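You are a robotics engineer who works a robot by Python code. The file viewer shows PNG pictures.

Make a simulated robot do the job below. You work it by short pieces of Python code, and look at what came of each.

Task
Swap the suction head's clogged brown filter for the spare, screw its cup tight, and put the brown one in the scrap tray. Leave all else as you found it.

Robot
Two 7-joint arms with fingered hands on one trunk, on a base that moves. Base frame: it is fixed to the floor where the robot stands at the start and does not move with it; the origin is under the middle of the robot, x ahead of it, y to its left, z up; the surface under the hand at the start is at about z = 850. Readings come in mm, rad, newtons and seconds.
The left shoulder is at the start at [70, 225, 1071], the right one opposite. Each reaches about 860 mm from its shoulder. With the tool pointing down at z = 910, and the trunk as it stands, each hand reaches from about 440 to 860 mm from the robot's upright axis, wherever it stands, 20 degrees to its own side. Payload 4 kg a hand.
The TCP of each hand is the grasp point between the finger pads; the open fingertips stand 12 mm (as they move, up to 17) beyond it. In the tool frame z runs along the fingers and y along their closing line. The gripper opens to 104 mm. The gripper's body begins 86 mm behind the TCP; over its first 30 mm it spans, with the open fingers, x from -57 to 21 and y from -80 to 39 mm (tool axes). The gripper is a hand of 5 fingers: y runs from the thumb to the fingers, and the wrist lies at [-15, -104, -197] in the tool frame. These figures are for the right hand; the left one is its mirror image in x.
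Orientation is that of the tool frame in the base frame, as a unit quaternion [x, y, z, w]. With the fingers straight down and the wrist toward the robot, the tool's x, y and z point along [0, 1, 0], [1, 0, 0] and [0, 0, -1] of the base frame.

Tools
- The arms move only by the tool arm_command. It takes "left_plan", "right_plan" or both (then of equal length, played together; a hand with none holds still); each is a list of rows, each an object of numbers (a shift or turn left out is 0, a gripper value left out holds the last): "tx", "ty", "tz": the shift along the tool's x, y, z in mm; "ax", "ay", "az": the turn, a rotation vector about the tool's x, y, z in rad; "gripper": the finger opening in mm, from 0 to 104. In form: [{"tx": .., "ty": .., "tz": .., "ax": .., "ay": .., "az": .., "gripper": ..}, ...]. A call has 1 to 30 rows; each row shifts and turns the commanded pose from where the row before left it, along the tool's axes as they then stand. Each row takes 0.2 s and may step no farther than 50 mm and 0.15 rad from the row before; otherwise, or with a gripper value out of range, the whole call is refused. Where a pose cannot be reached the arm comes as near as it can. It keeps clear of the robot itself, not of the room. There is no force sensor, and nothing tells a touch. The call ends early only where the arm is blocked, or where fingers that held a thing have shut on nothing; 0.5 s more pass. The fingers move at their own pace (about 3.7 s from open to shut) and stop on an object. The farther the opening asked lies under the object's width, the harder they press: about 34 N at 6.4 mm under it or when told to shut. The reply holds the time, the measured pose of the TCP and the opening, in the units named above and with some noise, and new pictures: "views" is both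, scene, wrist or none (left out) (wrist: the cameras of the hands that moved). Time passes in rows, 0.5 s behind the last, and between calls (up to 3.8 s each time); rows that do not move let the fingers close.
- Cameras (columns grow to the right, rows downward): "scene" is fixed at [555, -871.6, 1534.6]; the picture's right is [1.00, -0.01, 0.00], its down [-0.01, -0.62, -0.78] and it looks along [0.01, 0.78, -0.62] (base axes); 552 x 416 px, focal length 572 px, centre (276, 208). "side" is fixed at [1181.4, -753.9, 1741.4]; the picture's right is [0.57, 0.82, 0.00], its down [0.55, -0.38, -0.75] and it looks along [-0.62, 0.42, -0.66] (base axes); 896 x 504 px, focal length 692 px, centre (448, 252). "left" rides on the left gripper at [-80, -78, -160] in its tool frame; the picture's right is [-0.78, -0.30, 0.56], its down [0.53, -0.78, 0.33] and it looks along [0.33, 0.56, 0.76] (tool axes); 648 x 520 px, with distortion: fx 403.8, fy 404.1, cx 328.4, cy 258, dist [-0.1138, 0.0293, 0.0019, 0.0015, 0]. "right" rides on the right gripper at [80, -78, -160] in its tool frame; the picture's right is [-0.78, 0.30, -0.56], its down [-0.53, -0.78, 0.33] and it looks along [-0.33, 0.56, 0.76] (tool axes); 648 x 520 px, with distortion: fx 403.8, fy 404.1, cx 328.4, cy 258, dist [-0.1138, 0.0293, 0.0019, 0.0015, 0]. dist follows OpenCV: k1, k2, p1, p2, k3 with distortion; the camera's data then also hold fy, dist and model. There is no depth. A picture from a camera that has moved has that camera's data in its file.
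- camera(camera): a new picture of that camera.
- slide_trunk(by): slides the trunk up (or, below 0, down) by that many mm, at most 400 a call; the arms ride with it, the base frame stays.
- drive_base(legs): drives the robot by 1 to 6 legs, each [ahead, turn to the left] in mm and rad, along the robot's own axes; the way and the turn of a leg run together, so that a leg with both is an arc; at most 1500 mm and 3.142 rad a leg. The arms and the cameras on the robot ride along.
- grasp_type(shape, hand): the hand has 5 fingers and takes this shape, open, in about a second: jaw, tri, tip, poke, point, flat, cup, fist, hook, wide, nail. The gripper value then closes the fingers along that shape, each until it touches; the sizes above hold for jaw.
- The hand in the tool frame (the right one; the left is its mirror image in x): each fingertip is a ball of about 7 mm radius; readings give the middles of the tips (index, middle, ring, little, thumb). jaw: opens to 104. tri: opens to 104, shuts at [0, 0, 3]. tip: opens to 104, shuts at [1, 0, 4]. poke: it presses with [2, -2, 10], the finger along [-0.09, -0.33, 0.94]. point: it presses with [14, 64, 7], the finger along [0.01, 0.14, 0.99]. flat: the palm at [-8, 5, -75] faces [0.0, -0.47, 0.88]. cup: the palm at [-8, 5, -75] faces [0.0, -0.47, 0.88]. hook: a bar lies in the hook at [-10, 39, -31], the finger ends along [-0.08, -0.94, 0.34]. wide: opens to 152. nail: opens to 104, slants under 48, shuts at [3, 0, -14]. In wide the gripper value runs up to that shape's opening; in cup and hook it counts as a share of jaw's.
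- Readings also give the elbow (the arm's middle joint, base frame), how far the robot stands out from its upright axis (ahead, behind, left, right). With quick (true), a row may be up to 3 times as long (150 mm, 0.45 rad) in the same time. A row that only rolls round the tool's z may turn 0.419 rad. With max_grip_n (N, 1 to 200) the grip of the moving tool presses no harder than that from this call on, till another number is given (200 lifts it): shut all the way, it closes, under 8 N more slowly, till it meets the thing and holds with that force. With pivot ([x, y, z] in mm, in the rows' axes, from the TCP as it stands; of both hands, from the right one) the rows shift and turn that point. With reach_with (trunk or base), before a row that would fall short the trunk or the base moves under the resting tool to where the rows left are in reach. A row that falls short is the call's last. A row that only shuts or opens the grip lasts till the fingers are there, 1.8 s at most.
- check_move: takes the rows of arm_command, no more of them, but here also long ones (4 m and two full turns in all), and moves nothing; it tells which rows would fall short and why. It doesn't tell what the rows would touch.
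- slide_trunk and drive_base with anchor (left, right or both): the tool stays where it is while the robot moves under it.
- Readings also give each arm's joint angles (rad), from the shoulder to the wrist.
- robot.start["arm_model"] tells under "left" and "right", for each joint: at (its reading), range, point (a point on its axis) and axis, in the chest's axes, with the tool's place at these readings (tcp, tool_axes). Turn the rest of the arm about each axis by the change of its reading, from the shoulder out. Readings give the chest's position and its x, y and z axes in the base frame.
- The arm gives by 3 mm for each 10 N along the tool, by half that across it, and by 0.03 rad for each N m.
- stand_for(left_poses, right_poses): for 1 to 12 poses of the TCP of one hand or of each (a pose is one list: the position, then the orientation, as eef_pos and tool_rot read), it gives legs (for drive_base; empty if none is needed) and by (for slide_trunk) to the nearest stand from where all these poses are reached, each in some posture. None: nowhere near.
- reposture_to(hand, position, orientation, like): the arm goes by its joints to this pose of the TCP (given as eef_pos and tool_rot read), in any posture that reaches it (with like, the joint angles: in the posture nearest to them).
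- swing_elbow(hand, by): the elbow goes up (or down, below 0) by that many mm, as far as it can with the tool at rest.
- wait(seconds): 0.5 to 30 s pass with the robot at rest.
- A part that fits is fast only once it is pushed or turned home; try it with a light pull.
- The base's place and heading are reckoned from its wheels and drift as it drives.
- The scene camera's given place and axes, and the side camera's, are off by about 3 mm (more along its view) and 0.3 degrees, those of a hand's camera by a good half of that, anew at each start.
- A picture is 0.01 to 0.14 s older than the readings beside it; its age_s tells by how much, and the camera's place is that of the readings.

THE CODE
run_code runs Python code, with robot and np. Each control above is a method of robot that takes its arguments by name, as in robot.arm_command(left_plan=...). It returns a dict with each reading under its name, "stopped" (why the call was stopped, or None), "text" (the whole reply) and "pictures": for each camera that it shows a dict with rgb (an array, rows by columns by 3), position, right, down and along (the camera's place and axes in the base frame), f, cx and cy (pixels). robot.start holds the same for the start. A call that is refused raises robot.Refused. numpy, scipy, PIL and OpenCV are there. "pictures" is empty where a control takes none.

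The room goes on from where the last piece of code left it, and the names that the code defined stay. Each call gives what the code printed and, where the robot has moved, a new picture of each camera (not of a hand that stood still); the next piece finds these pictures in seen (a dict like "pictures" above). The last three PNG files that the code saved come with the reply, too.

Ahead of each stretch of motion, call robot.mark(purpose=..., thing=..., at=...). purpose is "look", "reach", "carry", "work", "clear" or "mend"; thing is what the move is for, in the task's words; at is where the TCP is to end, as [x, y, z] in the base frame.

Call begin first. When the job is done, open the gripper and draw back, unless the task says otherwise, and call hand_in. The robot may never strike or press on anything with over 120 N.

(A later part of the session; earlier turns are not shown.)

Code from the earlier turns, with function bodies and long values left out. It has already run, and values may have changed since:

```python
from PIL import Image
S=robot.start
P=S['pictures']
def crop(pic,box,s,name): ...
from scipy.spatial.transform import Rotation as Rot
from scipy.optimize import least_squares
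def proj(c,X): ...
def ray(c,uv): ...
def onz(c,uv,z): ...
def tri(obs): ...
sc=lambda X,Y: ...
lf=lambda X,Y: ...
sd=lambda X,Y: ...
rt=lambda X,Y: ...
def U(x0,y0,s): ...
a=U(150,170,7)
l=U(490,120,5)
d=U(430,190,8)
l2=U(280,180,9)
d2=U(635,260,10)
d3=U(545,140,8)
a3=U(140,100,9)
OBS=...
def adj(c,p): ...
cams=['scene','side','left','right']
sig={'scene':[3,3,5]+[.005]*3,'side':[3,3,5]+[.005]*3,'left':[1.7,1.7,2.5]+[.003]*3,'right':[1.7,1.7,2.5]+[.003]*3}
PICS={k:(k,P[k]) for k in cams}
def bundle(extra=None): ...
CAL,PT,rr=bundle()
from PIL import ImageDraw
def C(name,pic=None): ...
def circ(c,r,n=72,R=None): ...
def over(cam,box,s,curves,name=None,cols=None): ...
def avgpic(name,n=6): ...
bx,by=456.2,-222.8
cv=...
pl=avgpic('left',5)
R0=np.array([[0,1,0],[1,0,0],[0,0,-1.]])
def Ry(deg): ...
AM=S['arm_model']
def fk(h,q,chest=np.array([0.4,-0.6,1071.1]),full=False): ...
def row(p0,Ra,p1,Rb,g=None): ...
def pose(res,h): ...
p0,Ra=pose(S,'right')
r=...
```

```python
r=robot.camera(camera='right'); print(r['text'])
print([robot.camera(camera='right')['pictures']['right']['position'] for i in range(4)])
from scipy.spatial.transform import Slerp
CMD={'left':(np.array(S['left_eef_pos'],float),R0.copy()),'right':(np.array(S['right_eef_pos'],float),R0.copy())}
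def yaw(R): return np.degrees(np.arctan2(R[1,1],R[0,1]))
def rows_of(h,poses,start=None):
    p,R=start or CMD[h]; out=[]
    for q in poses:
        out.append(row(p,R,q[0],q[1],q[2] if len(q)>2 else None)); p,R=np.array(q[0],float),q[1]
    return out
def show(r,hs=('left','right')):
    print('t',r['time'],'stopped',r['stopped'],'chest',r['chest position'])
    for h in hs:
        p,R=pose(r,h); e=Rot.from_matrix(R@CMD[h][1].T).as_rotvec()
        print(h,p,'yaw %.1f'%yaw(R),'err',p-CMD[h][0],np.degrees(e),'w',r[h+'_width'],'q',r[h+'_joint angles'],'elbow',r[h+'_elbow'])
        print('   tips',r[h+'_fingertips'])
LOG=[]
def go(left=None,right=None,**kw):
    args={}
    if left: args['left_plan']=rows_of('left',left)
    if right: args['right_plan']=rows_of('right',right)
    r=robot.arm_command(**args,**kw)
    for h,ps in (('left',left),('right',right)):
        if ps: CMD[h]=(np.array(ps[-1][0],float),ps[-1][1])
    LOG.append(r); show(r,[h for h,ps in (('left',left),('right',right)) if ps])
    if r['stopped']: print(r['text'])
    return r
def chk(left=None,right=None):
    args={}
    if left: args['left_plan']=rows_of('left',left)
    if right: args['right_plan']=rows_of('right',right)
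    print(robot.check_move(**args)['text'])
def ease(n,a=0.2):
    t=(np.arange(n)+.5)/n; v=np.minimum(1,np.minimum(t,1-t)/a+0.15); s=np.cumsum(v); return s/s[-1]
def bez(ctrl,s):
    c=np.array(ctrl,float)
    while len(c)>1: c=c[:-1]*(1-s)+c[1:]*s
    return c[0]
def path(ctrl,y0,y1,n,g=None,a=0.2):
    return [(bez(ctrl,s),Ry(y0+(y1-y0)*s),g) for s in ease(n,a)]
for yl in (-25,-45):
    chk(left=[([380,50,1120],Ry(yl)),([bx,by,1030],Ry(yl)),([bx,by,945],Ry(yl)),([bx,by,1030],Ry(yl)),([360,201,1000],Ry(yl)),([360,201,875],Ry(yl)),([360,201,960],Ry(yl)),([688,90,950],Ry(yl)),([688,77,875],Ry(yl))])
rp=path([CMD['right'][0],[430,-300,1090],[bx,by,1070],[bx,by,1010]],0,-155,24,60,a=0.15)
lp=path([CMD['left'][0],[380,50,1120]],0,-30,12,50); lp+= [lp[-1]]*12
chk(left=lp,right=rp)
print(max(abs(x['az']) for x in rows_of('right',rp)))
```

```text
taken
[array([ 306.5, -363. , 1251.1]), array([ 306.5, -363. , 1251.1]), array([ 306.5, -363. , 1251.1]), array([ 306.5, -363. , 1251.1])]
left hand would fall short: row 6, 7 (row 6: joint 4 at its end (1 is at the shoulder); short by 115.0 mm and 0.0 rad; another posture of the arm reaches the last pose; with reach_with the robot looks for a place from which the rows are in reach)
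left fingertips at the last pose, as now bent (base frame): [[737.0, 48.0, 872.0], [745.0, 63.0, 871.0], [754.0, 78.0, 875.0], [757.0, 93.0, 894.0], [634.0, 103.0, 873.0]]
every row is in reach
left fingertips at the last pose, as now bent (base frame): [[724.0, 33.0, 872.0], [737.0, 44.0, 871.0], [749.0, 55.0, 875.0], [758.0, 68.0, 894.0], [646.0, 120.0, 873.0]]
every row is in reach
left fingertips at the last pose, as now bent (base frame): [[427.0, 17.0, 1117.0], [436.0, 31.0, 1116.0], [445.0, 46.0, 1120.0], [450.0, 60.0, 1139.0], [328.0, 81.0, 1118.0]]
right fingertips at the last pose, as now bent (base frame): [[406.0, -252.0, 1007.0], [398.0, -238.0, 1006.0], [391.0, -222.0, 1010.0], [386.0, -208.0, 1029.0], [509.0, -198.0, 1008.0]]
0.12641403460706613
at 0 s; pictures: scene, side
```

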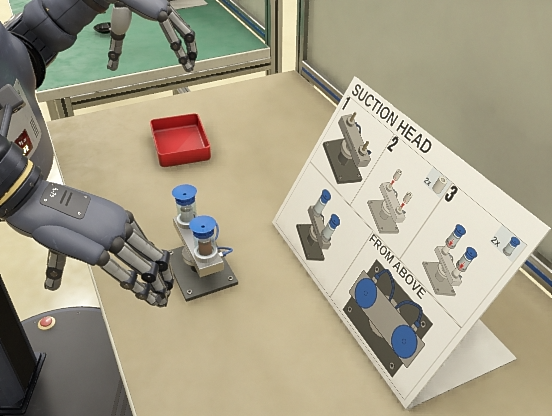

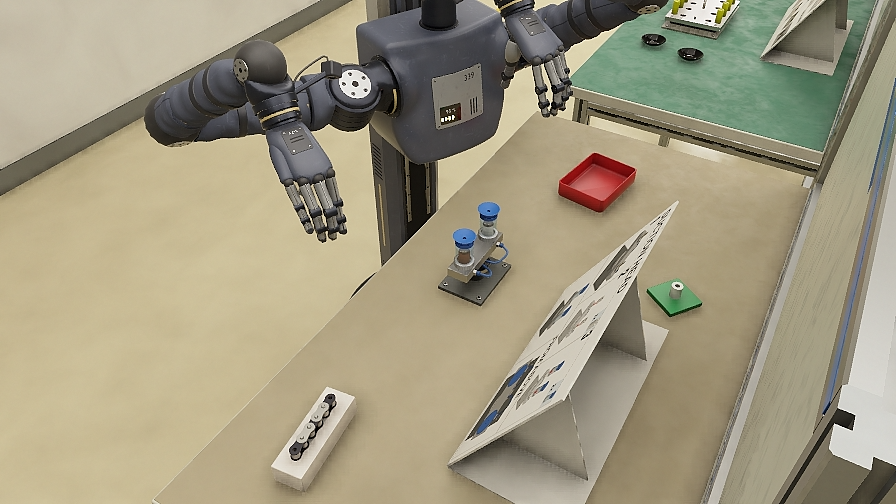

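```python
offR=np.array([-2.3,0.3,0])
def at_axis(z,y,off=None,xy=None):
    off=offR if off is None else off
    xy=(bx,by) if xy is None else xy
    return np.array([xy[0],xy[1],z])-Ry(y)@off
tg=at_axis(1008,-155)
rp=path([CMD['right'][0],[430,-300,1090],tg+[0,0,60],tg],0,-155,22,56,a=0.15)
lp=path([CMD['left'][0],[385,60,1120]],0,-45,12,44); lp+= [lp[-1]]*10
robot.mark(purpose='reach',thing='cup over the brown filter',at=tg.tolist())
r=go(left=lp,right=rp)
```

```text
t 6.1 stopped None chest [0.4, -0.4, 1070.7]
left [ 383.6   61.3 1119.4] yaw -44.7 err [-1.4  1.3 -0.6] [0.   0.   0.28] w 44.0 q [1.922, 0.684, -1.068, 2.075, 1.756, -1.553, 0.735] elbow [312.3, 418.6, 1173.7]
   tips [[-6.4, 28.8, 3.8], [12.2, 28.3, 3.0], [27.0, 31.2, 0.0], [43.9, 31.9, -12.5], [0.7, -30.7, 3.0]]
right [ 457.1 -223.3 1007.7] yaw -155.1 err [-0.34  1.46 -0.3 ] [-0.1   0.06 -0.09] w 55.0 q [2.334, 0.421, -2.356, 1.491, -0.668, 1.934, 0.262] elbow [304.4, -345.4, 1275.0]
   tips [[5.6, 34.9, 3.5], [-11.1, 35.5, 4.7], [-27.2, 36.1, 0.3], [-41.4, 38.7, -12.0], [-0.8, -36.0, 3.5]]
at 6 s; pictures: scene, right, left, side
```

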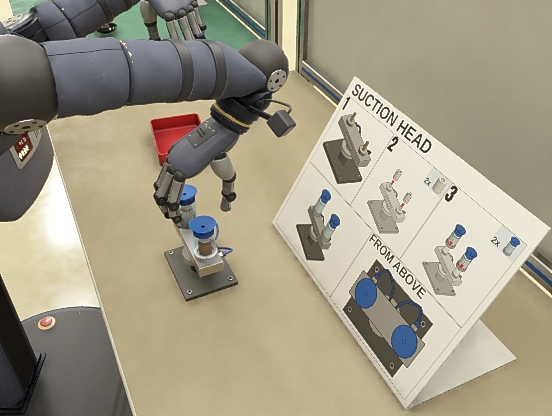

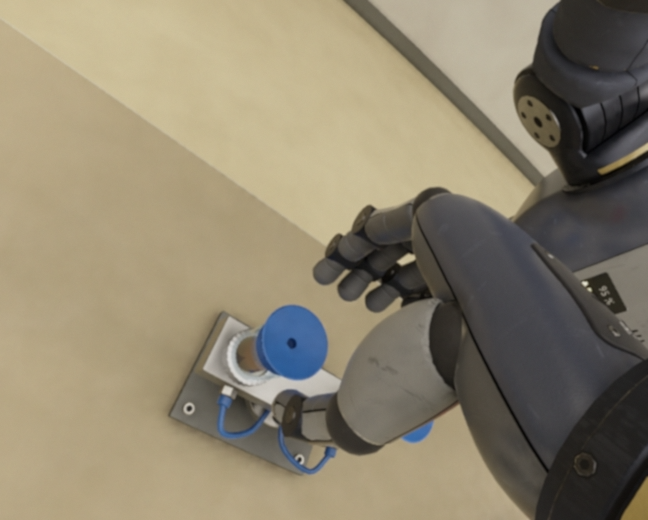

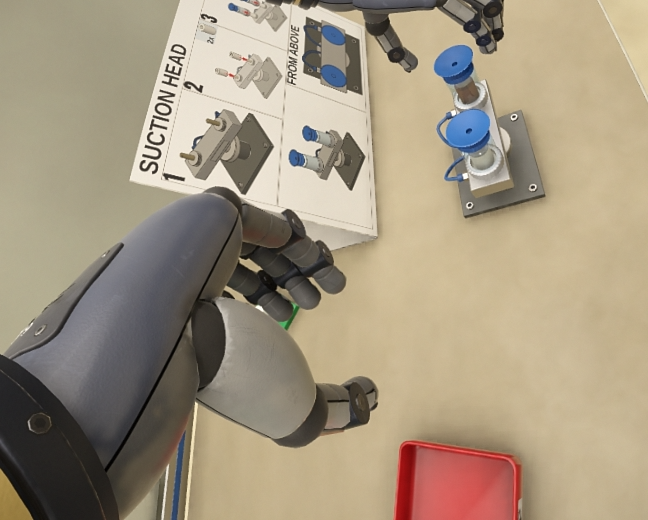

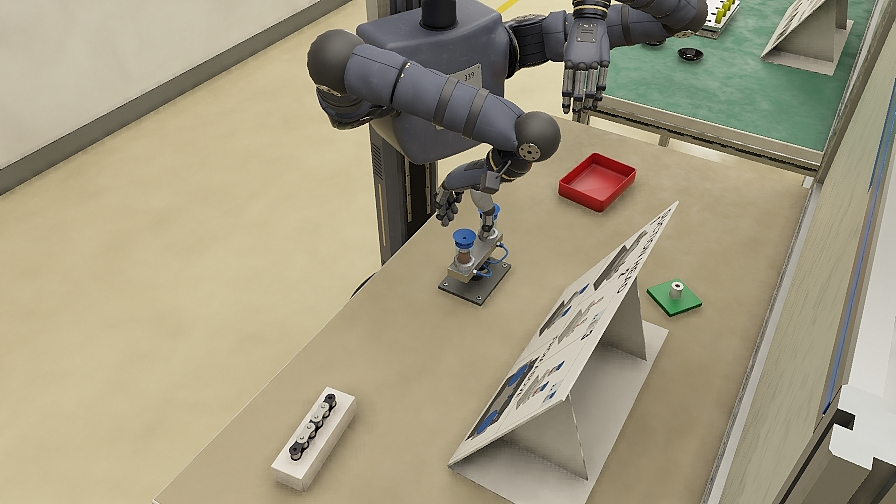

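```python
PICS['r1']=('right',seen['right']); PICS['l1']=('left',seen['left'])
cv=[circ([bx,by,982],20),circ([bx,by,929],18),np.array([PT[k] for k in ('bhole','ohole','s1','s2','s3','c1','c2','c3','p1')])]
over(C('right',seen['right']),(160,290,350,480),5,cv,'a.png')
over(C('left',seen['left']),(420,30,560,230),5,cv,'b.png')
```

```text
at 6 s; pictures: a.png, b.png
```

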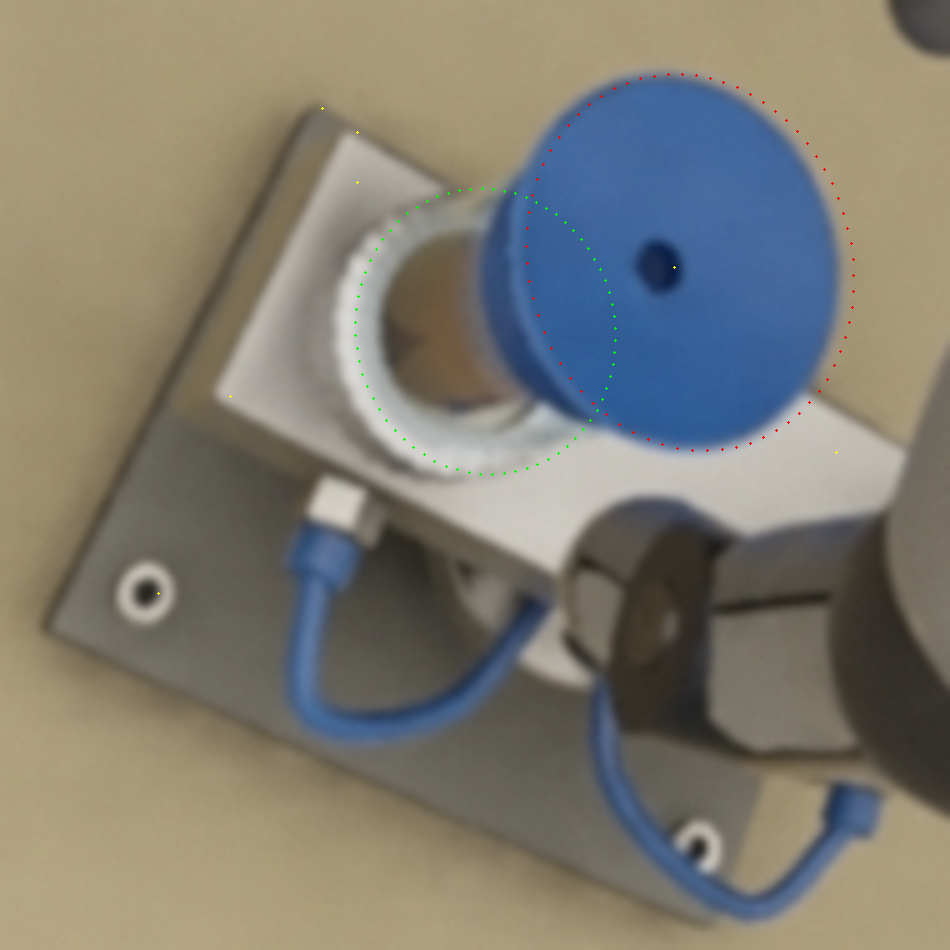

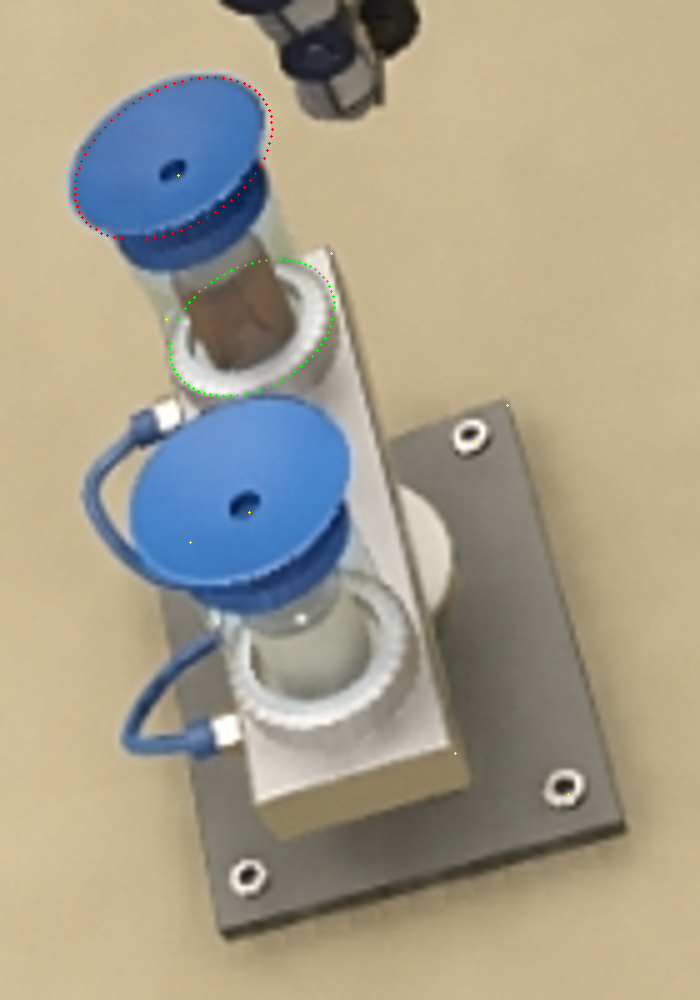

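```python
r1=U(160,290,5); l1=U(420,30,5)
OBS['bhole']+=[('r1',r1(660,266)),('l1',l1(173,171))]
OBS['brim']+=[('r1',r1(674,261)),('l1',l1(168,155))]
OBS['ohole']+=[('l1',l1(245,505))]
OBS['orim']+=[('l1',l1(240,491))]
OBS['s1']+=[('l1',l1(470,434))]
OBS['s2']+=[('r1',r1(146,592))]
OBS['s3']+=[('l1',l1(565,787))]
OBS['s4']=[('r1',r1(697,848)),('l1',l1(248,876)),('side',d(598,601))]
OBS['c1']+=[('r1',r1(346,131)),('l1',l1(326,247))]
OBS['c2']+=[('r1',r1(215,395))]
OBS['c3']+=[('l1',l1(451,745))]
TIPOBS=[]
def bundle2():
    names=list(OBS); hp=[k for k,(c,p) in PICS.items() if c in('left','right')]
    X0=np.array([tri([(PICS[c][1],np.array(uv)) for c,uv in OBS[n]])[0] for n in names])
    n0=24+6*len(hp)
    def f(v,ret=False):
        ps={k:v[6*i:6*i+6] for i,k in enumerate(cams)}
        pp={k:v[24+6*i:30+6*i] for i,k in enumerate(hp)}
        CC={k:adj(p,ps[c]+pp.get(k,0)) for k,(c,p) in PICS.items()}
        X=v[n0:].reshape(-1,3)
        if ret: return ps,dict(zip(names,X)),CC
        res=[ps[k]/sig[k] for k in cams]+[pp[k]/np.array([.5,.5,.5,.001,.001,.001]) for k in hp]
        for n,x in zip(names,X):
            for c,uv in OBS[n]: res.append((proj(CC[c],x)-uv)/0.4)
        for c,cam,x,uv in TIPOBS: res.append((proj(adj(cam,ps[c]),x)-uv)/1.5)
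        return np.concatenate(res)
    rr=least_squares(f,np.r_[np.zeros(n0),X0.ravel()],x_scale='jac')
    return f(rr.x,True)+(rr,)
CAL,PT,CC,rr=bundle2()
for k in CAL: print(k,CAL[k][:3],np.degrees(CAL[k][3:]))
for k in PT: print(k,PT[k],[np.round(proj(CC[c],PT[k])-uv,1).tolist() for c,uv in OBS[k]])
def sph(cam,c,rad):
    dd=c-cam['position']; dd/=np.linalg.norm(dd); u=np.cross(dd,[0,0,1.]); u/=np.linalg.norm(u)
    return circ(c,rad,36,np.array([u,np.cross(dd,u),dd]).T)
for h,box,nm in (('right',(260,220,420,450),'a.png'),('left',(240,220,400,450),'b.png')):
    p,R=pose(r,h); cam=C(h,seen[h])
    over(cam,box,4,[sph(cam,p+R@np.array(t),7) for t in r[h+'_fingertips']],nm)
```

```text
scene [ 1.29 -0.17  3.01] [-0.29  0.16 -0.04]
side [-2.43  2.58 -0.15] [ 0.09 -0.03  0.09]
left [ 0.56 -0.72  0.53] [-0.15  0.02 -0.15]
right [ 0.89 -0.81 -0.8 ] [-0.02 -0.04 -0.02]
bhole [ 456.71 -223.54  977.44] [[0.1, -0.1], [0.2, 0.1], [0.2, 0.0], [-0.0, -0.1], [-0.1, 0.2], [0.2, -0.3]]
ohole [ 420.42 -144.27  977.5 ] [[0.1, 0.0], [0.2, -0.0], [0.3, -0.2], [-0.0, 0.1]]
brim [ 456.9  -223.84  981.53] [[0.1, 0.1], [-0.3, 0.1], [-0.0, 0.8], [0.3, -0.3], [-0.2, -0.1]]
orim [ 420.12 -144.44  981.9 ] [[-0.3, 0.2], [-0.1, 0.0], [-0.0, 0.1], [-0.1, -0.1]]
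s1 [ 427.83 -243.97  858.78] [[0.1, 0.0], [0.1, -0.0], [-0.1, -0.3], [0.1, -0.0], [0.1, 0.3]]
s2 [ 491.42 -214.88  858.82] [[0.1, 0.2], [0.1, -0.2], [-0.0, 0.0]]
s3 [ 386.05 -153.22  858.88] [[-0.1, -0.0], [0.1, -0.0], [-0.1, 0.1]]
c1 [ 449.42 -253.02  917.22] [[-0.1, 0.1], [-0.1, -0.4], [0.3, -0.2], [-0.3, 0.2], [-0.2, 0.0], [0.2, -0.0]]
c2 [ 484.06 -236.9   917.31] [[-0.1, 0.0], [0.1, 0.1], [0.1, -0.0], [0.1, 0.0]]
c3 [ 393.44 -131.28  916.14] [[-0.2, -0.0], [0.0, -0.1], [-0.0, 0.1]]
p1 [ 423.57 -256.84  855.03] [[-0.2, 0.0], [0.3, -0.0], [0.1, 0.0]]
spare [687.58  76.04 882.58] [[-0.1, 0.0], [-0.1, 0.1]]
pad1 [714.    37.65 856.55] [[0.0, 0.0], [0.0, -0.0]]
pad2 [646.26  50.81 856.  ] [[-0.2, -0.0], [-0.3, 0.2]]
pad3 [726.82 105.52 857.01] [[-0.1, 0.0], [-0.1, 0.1]]
sign_tl [ 696.31   -6.1  1113.16] [[0.6, 0.3], [0.2, 0.2], [-0.0, -0.7]]
sign_bl [560.49 -68.54 852.17] [[0.3, -0.2], [0.2, 0.1]]
sign_br [ 734.42 -450.32  853.26] [[-0.1, -0.3], [-0.0, -0.0], [-0.2, 0.3]]
sign_tr [ 872.47 -386.97 1113.16] [[-0.1, -0.3], [-0.1, 0.2]]
t1 [329.11 115.24 881.75] [[-0.0, -0.0], [-0.0, 0.0]]
t2 [432.28 140.86 883.17] [[0.1, 0.4], [0.1, -0.4]]
t3 [391.61 284.16 882.4 ] [[-0.0, -0.0], [-0.0, 0.0]]
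t4 [287.74 258.01 880.56] [[-0.1, -0.3], [-0.0, 0.3]]
s4 [ 449.69 -124.05  858.7 ] [[-0.2, 0.1], [-0.0, 0.1], [-0.2, -0.4]]
at 6 s; pictures: a.png, b.png
```

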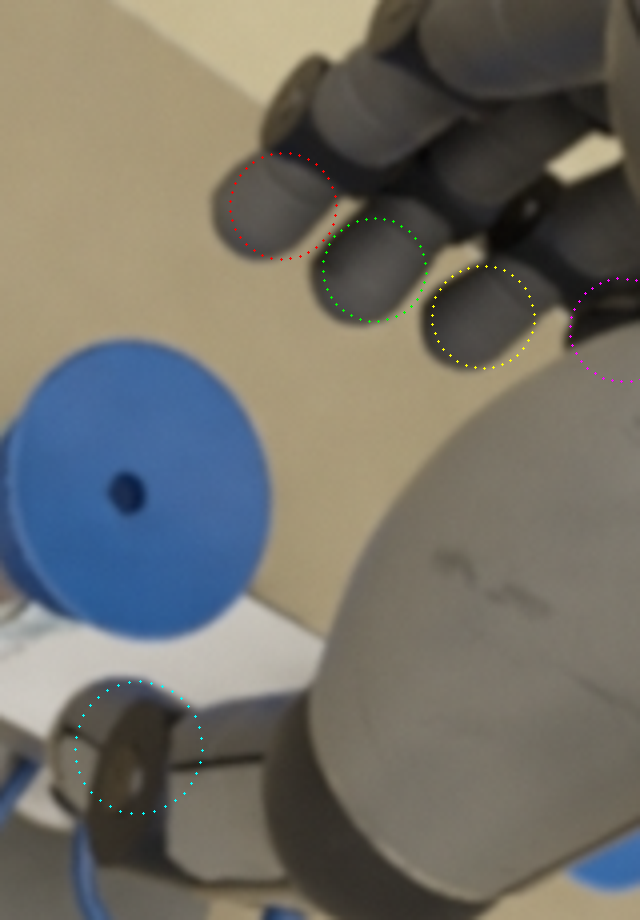

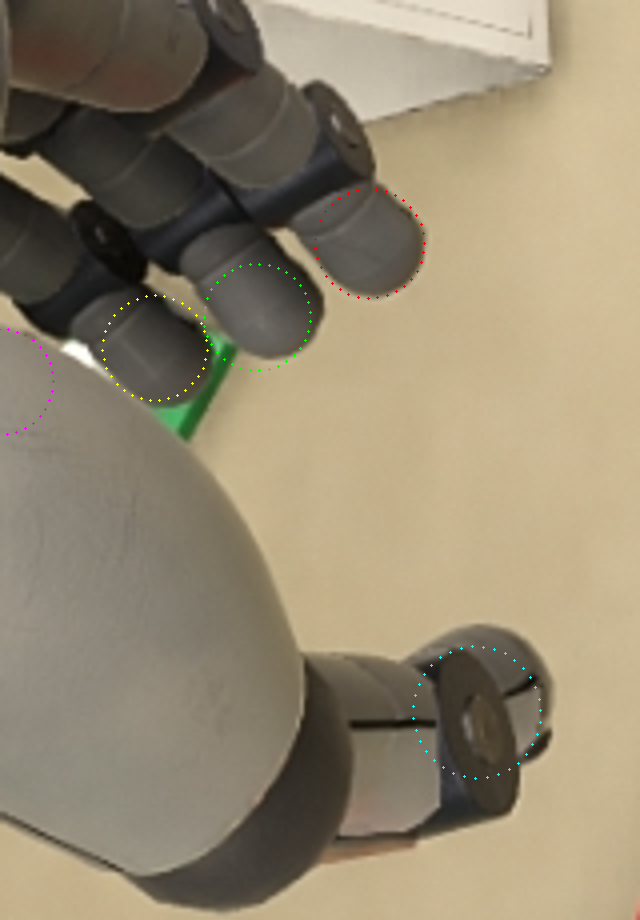

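```python
bx,by=456.7,-223.6
CMD['right']=(CMD['right'][0]+[-0.4,0.8,0],CMD['right'][1])
CMD['left']=(CMD['left'][0]+[-0.9,1.3,-0.2],CMD['left'][1])
def toolplane(cam,res,h,uv,ax,val):
    p,R=pose(res,h); o=R.T@(cam['position']-p); dd=R.T@ray(cam,uv); return o+dd*(val-o[ax])/dd[ax]
cam=C('left',seen['left']); u=U(240,220,4)
print('tip',toolplane(cam,r,'left',u(372,243),0,-6))
print('DIP side',toolplane(cam,r,'left',u(343,130),0,-15))
print('PIP side',toolplane(cam,r,'left',u(225,12),0,-17))
print('thumb IP side',toolplane(cam,r,'left',u(480,730),0,-10))
crop(seen['scene'],(140,120,260,280),6,'a.png')
crop(seen['side'],(420,150,530,290),7,'b.png')
```

```text
tip [-6.   29.7   5.31]
DIP side [-15.    35.08 -11.06]
PIP side [-17.    40.29 -34.71]
thumb IP side [-10.   -38.53 -18.99]
at 6 s; pictures: a.png, b.png
```

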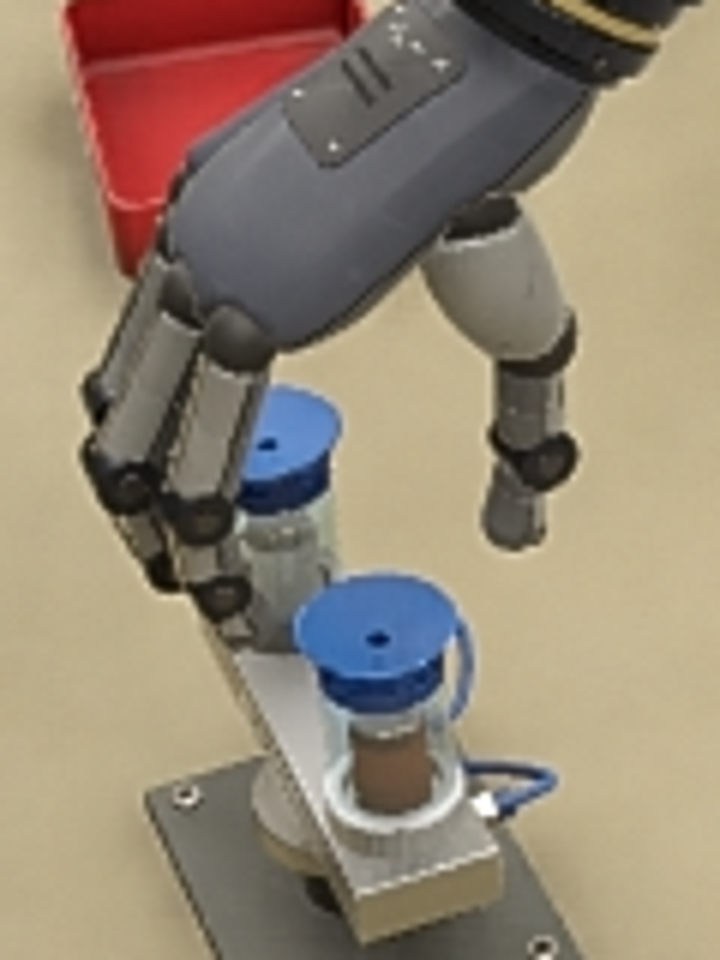

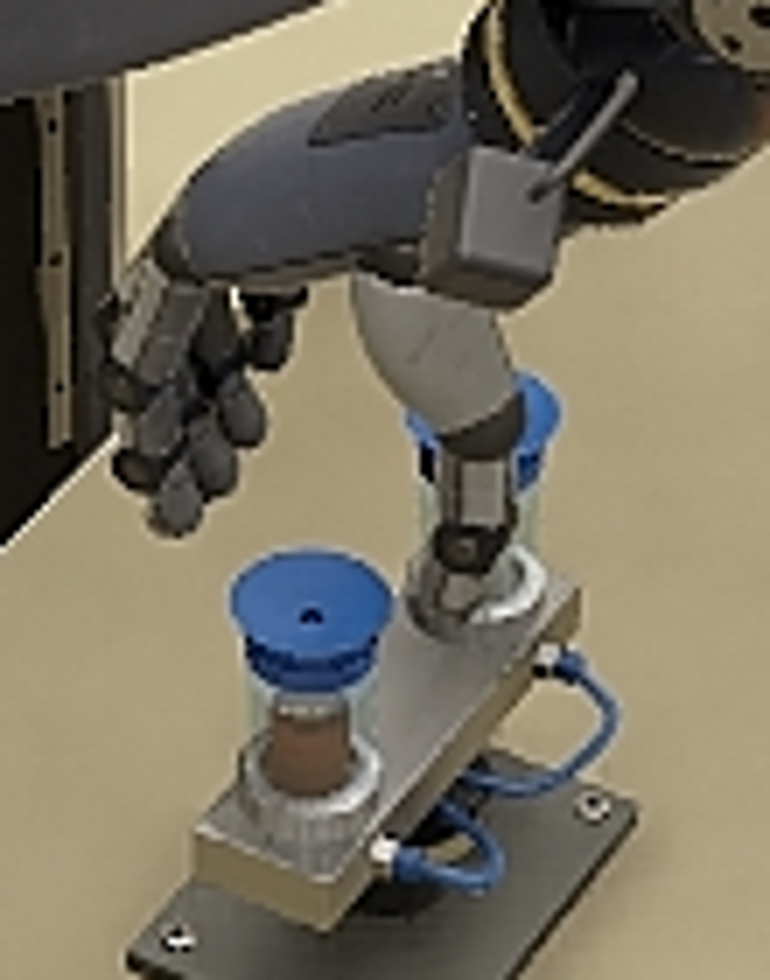

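```python
ZG=956
tg=at_axis(ZG,-155)
robot.mark(purpose='reach',thing='cup over the brown filter',at=tg.tolist())
p=CMD['right'][0]
rp=[(at_axis(z,-155),Ry(-155),g) for z,g in ((998,52),(980,50),(964,48),(ZG,46))]+[(tg,Ry(-155),0)]
r=go(right=rp,max_grip_n=30,views='both')
def toolpt(res,h,X):
    p,R=pose(res,h); return R.T@(np.array(X)-p)
print(toolpt(r,'right',[bx,by,982]))
cv=[circ([bx,by,982],20),circ([bx,by,929.5],18)]
over(C('right',r['pictures']['right']),(220,230,400,430),5,cv,'a.png')
G0=r
pl=robot.camera(camera='left')['pictures']['left']; L0=pl
over(C('left',pl),(410,10,530,140),7,cv,'b.png')
```

```text
t 8.8 stopped None chest [0.5, -0.5, 1070.7]
right [ 459.6 -227.   955.9] yaw -154.9 err [ 1.66 -1.44 -0.1 ] [-0.04  0.16  0.07] w 22.6 q [2.25, 0.438, -2.37, 1.541, -0.726, 1.831, 0.278] elbow [317.3, -351.5, 1251.3]
   tips [[6.6, 18.9, 3.9], [-10.9, 20.7, 3.6], [-27.2, 12.7, 0.4], [-42.1, 14.0, -12.2], [1.3, -19.1, 2.4]]
[ -4.32   1.26 -26.09]
at 9 s; pictures: scene, right, side, a.png, b.png
```

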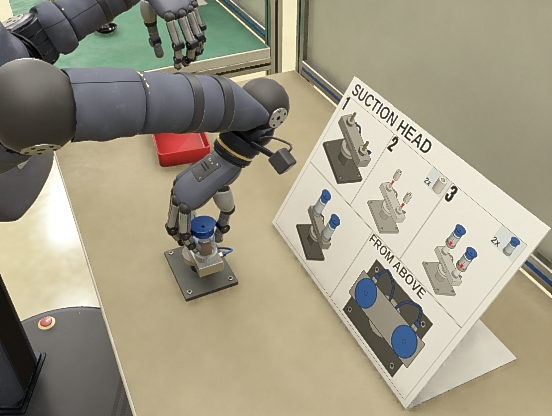

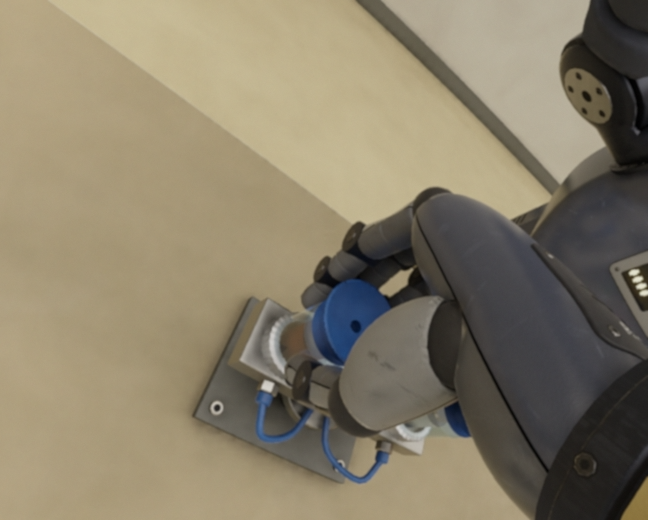

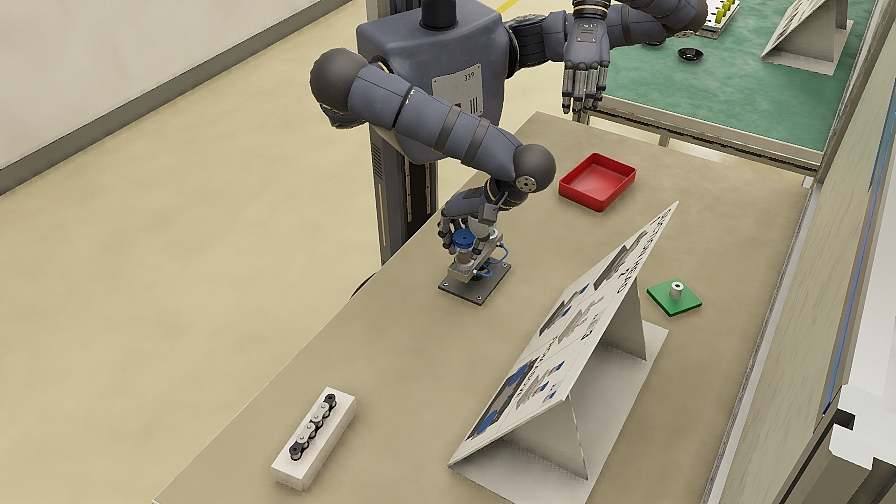

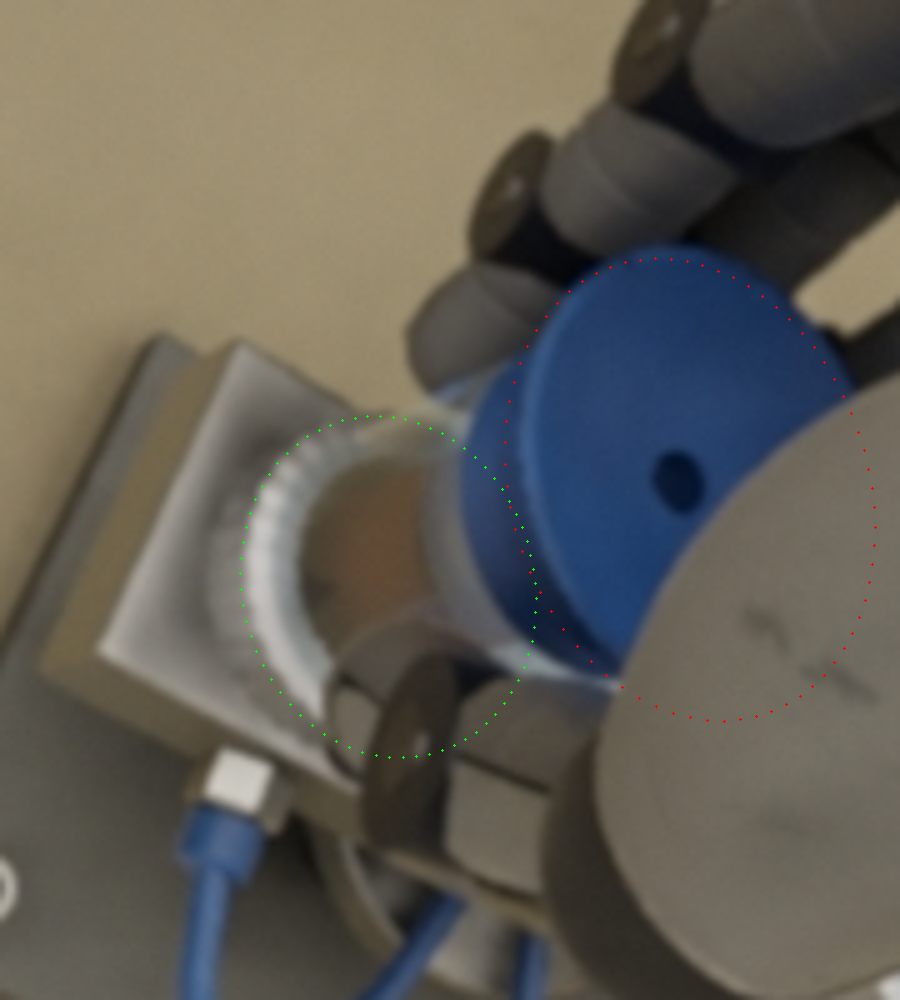

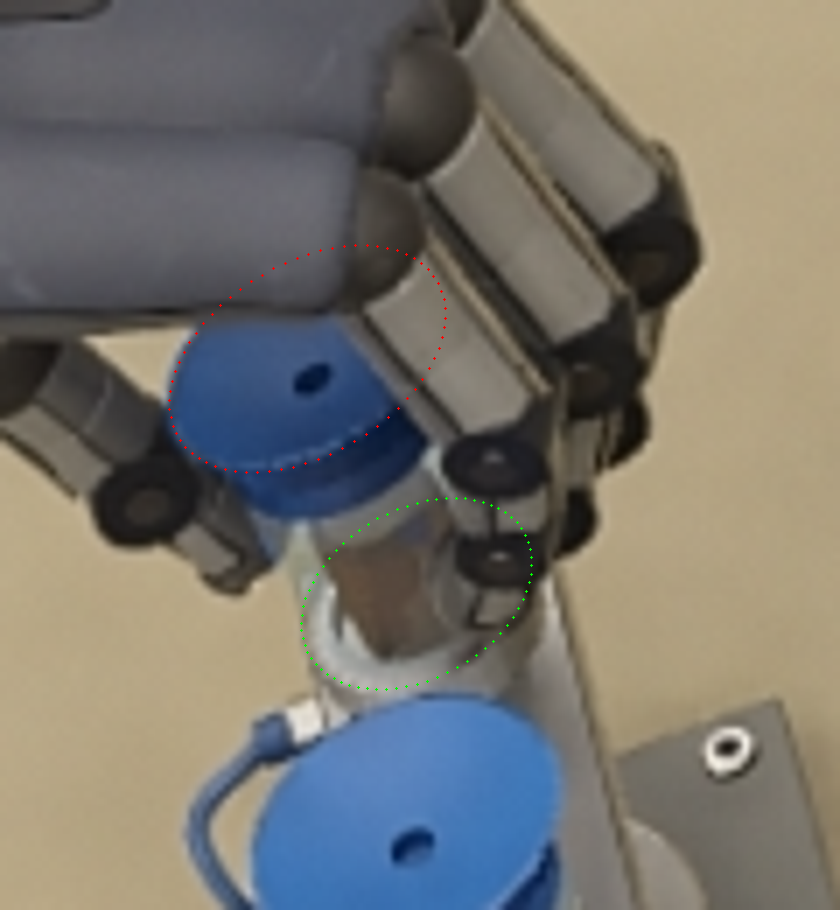

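```python
offR=np.array([-3.5,0.7,0])
robot.mark(purpose='work',thing='cup over the brown filter',at=at_axis(ZG,35).tolist())
rp=[(at_axis(ZG,y),Ry(y)) for y in (-152,-147,-140,-132,-125)]
r=go(right=rp,views='both')
print(toolpt(r,'right',[bx,by,982]))
def look_cup(r,dz=0):
    cv=[circ([bx,by,982+dz],20),circ([bx,by,929.5+dz],18),np.array([PT[k] for k in ('ohole','s1','s2','s3','s4','c1','c2','c3')])]
    over(C('right',r['pictures']['right']),(200,230,400,450),4,cv,'a.png')
    pl=robot.camera(camera='left')['pictures']['left']
    over(C('left',pl),(410,10,560,220),5,cv,'b.png')
    return pl
pl=look_cup(r)
```

```text
t 10.2 stopped None chest [0.4, -0.3, 1071.6]
right [ 459.1 -226.   955.1] yaw -125.3 err [-0.87 -0.97 -0.9 ] [-0.15  0.29 -0.28] w 19.5 q [2.271, 0.424, -2.304, 1.688, -0.976, 1.831, -0.059] elbow [312.1, -345.9, 1256.6]
   tips [[6.6, 18.9, 3.9], [-12.6, 19.1, 3.7], [-27.2, 12.7, 0.4], [-42.1, 14.0, -12.2], [6.5, -16.3, 1.9]]
[ -3.42  -0.44 -26.89]
at 10 s; pictures: scene, right, side, a.png, b.png
```

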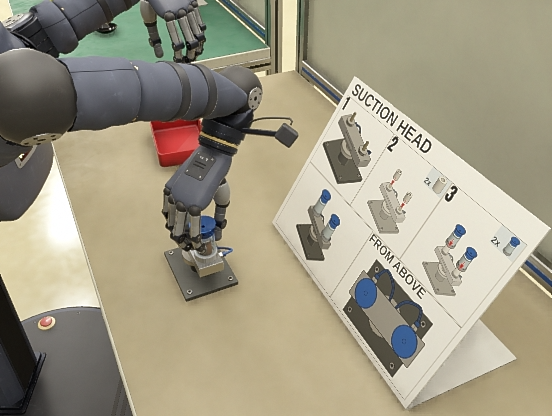

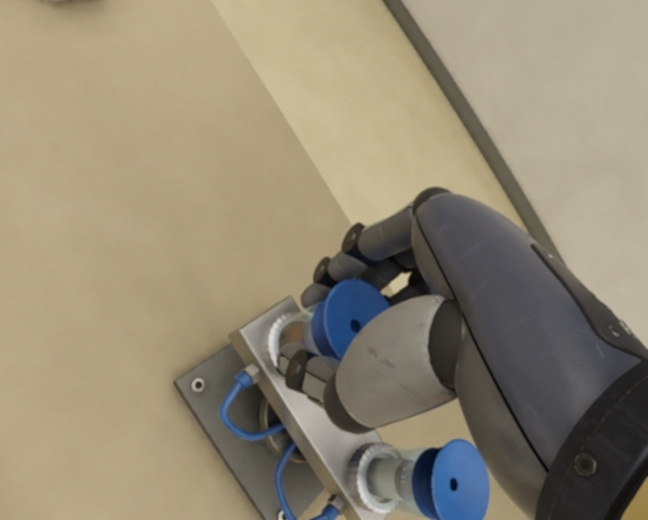

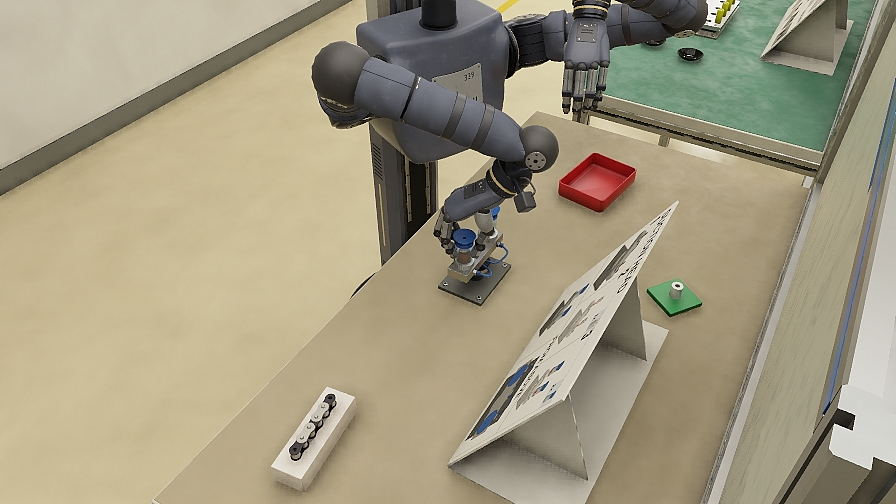

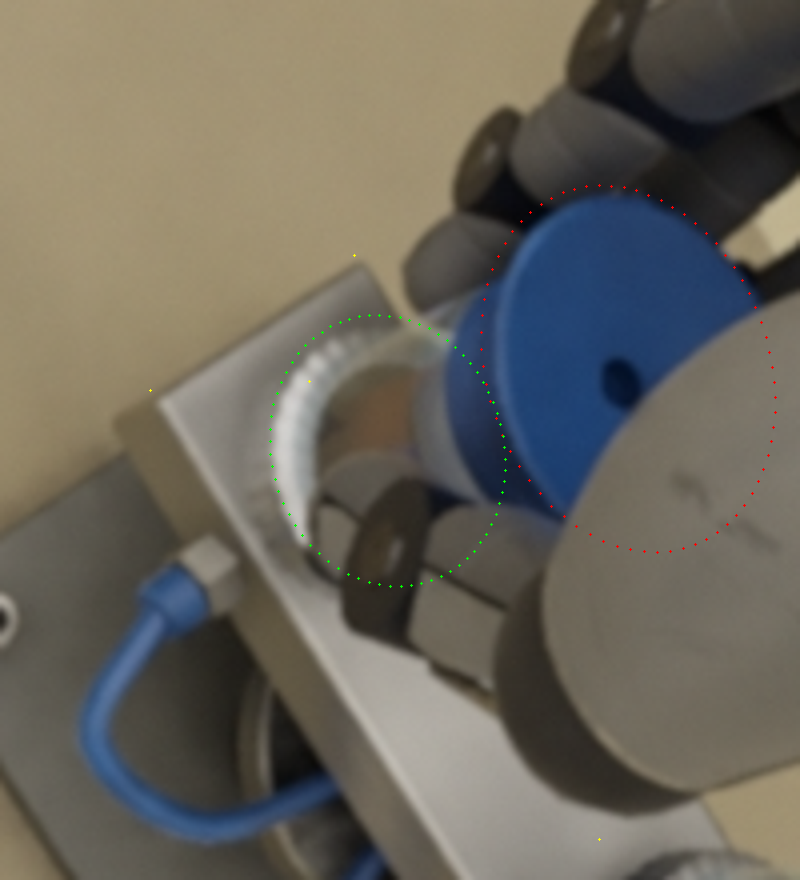

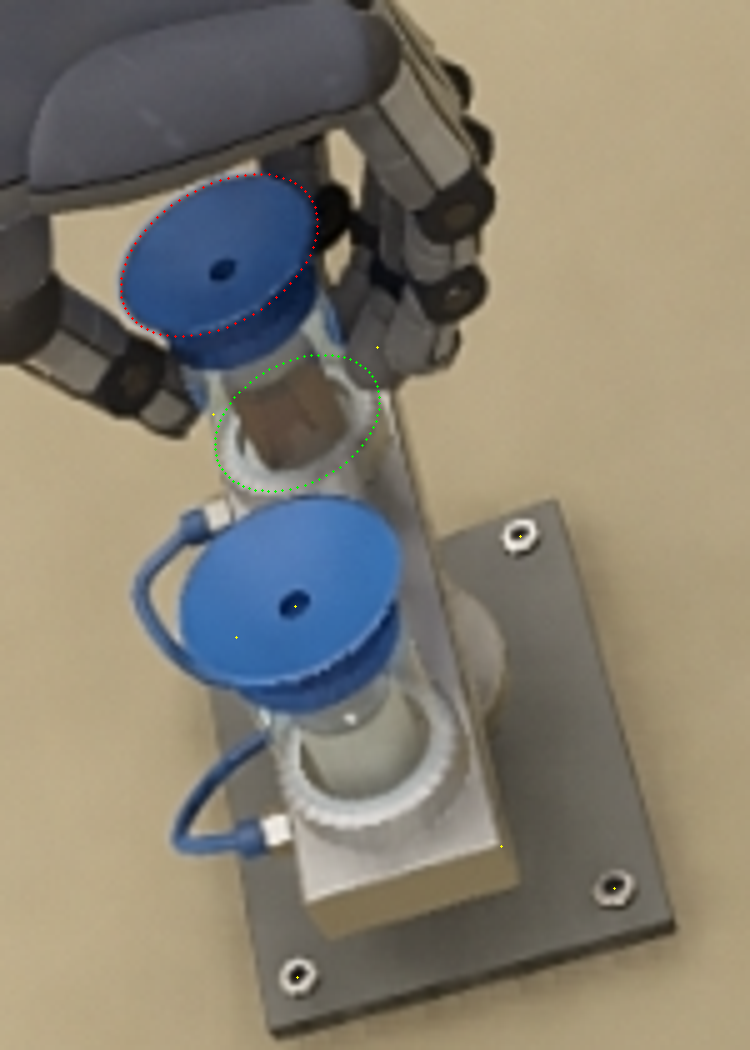

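```python
from scipy.ndimage import map_coordinates, gaussian_filter
def unwrap(cam,z,rs=np.arange(13,20.01,0.1),az=np.arange(0,360,0.4),xy=None):
    xy=(bx,by) if xy is None else xy
    A,Rr=np.meshgrid(np.radians(az),rs)
    X=np.stack([xy[0]+Rr*np.cos(A),xy[1]+Rr*np.sin(A),0*A+z],-1)
    uv=proj(cam,X.reshape(-1,3))-0.5
    g=np.asarray(cam['rgb'],float)
    return np.stack([map_coordinates(g[...,k],[uv[:,1],uv[:,0]],order=3).reshape(A.shape) for k in range(3)],-1)
pr=avgpic('right',4); pl=avgpic('left',4)
def side_by(ims,name):
    W=sum(i.width for i in ims);H=max(i.height for i in ims); o=Image.new('RGB',(W,H));x=0
    for i in ims: o.paste(i,(x,0)); x+=i.width
    o.save(name)
def cr(p,box,s): return over(p,box,s,[])
side_by([cr(PICS['l1'][1],(448,75,492,115),11),cr(L0,(448,75,492,115),11),cr(pl,(448,75,492,115),11)],'a.png')
side_by([cr(G0['pictures']['right'],(255,300,315,385),10),cr(pr,(255,300,315,385),10)],'b.png')
```

```text
at 10 s; pictures: a.png, b.png
```

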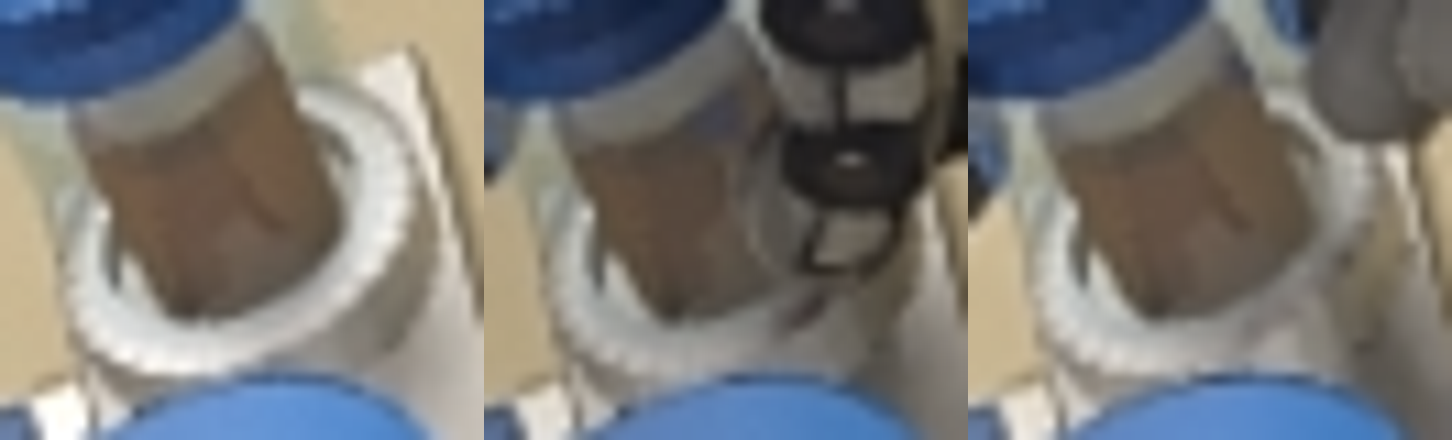

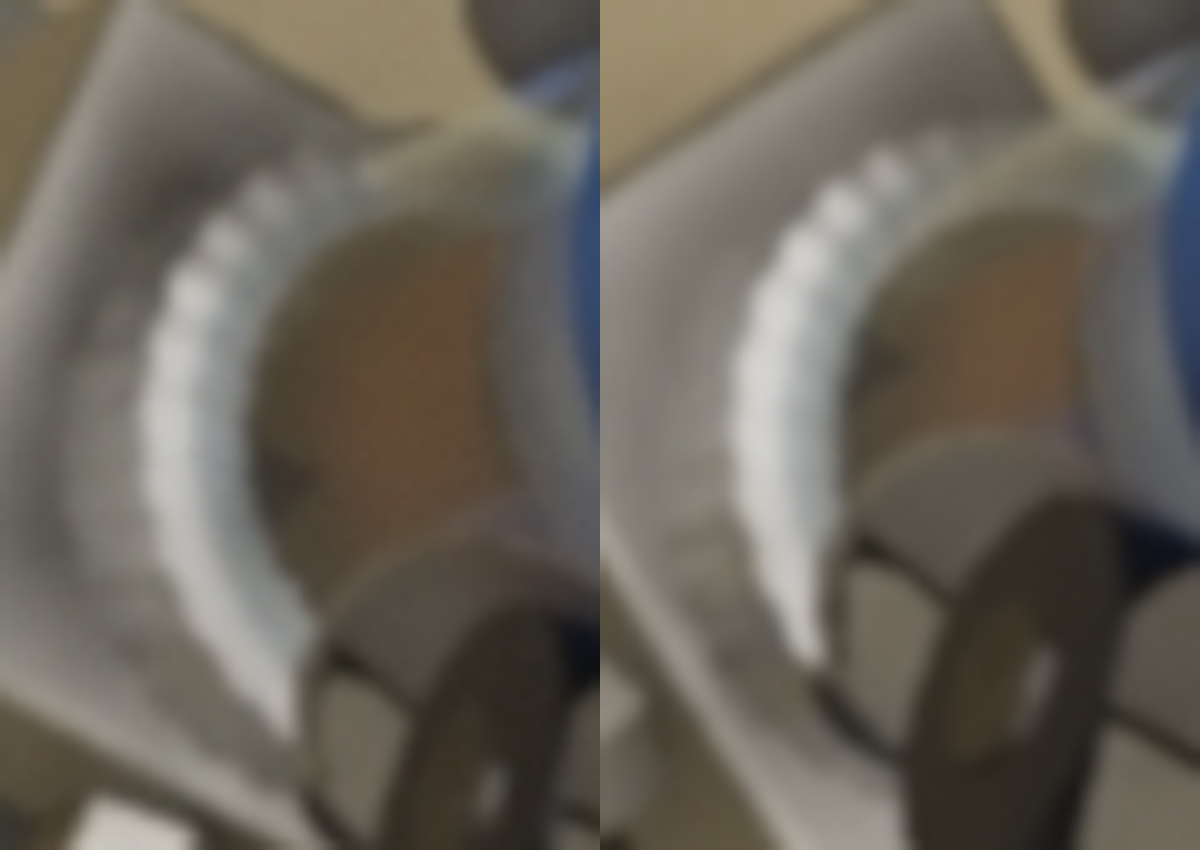

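```python
from scipy.ndimage import gaussian_filter1d
def knurl(cam,z,a0,a1,r0=16.8,r1=18.0,Ns=(30,32,34,36,38,40,42,44,48),xy=None):
    az=np.arange(a0,a1,0.4)
    u=unwrap(cam,z,np.arange(r0,r1,0.2),az,xy).mean(-1).mean(0)
    u=u-gaussian_filter1d(u,12); w=np.hanning(len(u))
    out={}
    for N in Ns:
        c=(u*w*np.exp(1j*N*np.radians(az))).sum()/w.sum()
        out[N]=(round(abs(c),2),round(np.degrees(np.angle(c))/N%(360/N),2))
    return out
ims=[]
for p in (PICS['l1'][1],L0,pl):
    cam=dict(CC['l1']); cam['rgb']=p['rgb']
    print({k:(float(a),float(b)) for k,(a,b) in knurl(cam,929.5,20,110).items()})
    ims.append(unwrap(cam,929.5))
ims.append(unwrap(CC['r1'],929.5)); ims.append(unwrap(CC['left'],929.5))
print({k:(float(a),float(b)) for k,(a,b) in knurl(CC['r1'],929.5,-100,30).items()})
print({k:(float(a),float(b)) for k,(a,b) in knurl(CC['left'],929.5,90,210).items()})
Image.fromarray(np.clip(np.vstack(ims),0,255).astype(np.uint8)).resize((1350,750)).save('a.png')
```

```text
{30: (3.39, 8.23), 32: (3.54, 0.38), 34: (2.91, 4.09), 36: (1.85, 7.44), 38: (0.88, 1.09), 40: (0.32, 4.74), 42: (0.18, 0.06), 44: (0.2, 3.52), 48: (0.24, 1.77)}
{30: (2.9, 8.24), 32: (3.08, 0.46), 34: (2.58, 4.19), 36: (1.63, 7.53), 38: (0.7, 1.17), 40: (0.19, 5.34), 42: (0.21, 1.04), 44: (0.25, 3.88), 48: (0.25, 1.43)}
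{30: (3.42, 5.11), 32: (3.24, 8.76), 34: (2.43, 1.38), 36: (1.37, 4.87), 38: (0.5, 8.28), 40: (0.16, 4.11), 42: (0.23, 8.16), 44: (0.22, 2.96), 48: (0.17, 0.87)}
{30: (1.28, 6.95), 32: (1.51, 2.98), 34: (0.97, 10.05), 36: (0.45, 5.52), 38: (0.29, 1.15), 40: (0.19, 6.9), 42: (0.04, 4.57), 44: (0.05, 6.55), 48: (0.05, 2.71)}
{30: (2.16, 0.81), 32: (2.26, 11.04), 34: (1.83, 9.29), 36: (1.19, 7.51), 38: (0.63, 5.5), 40: (0.27, 2.97), 42: (0.21, 8.19), 44: (0.26, 5.87), 48: (0.24, 3.19)}
at 10 s; pictures: a.png
```

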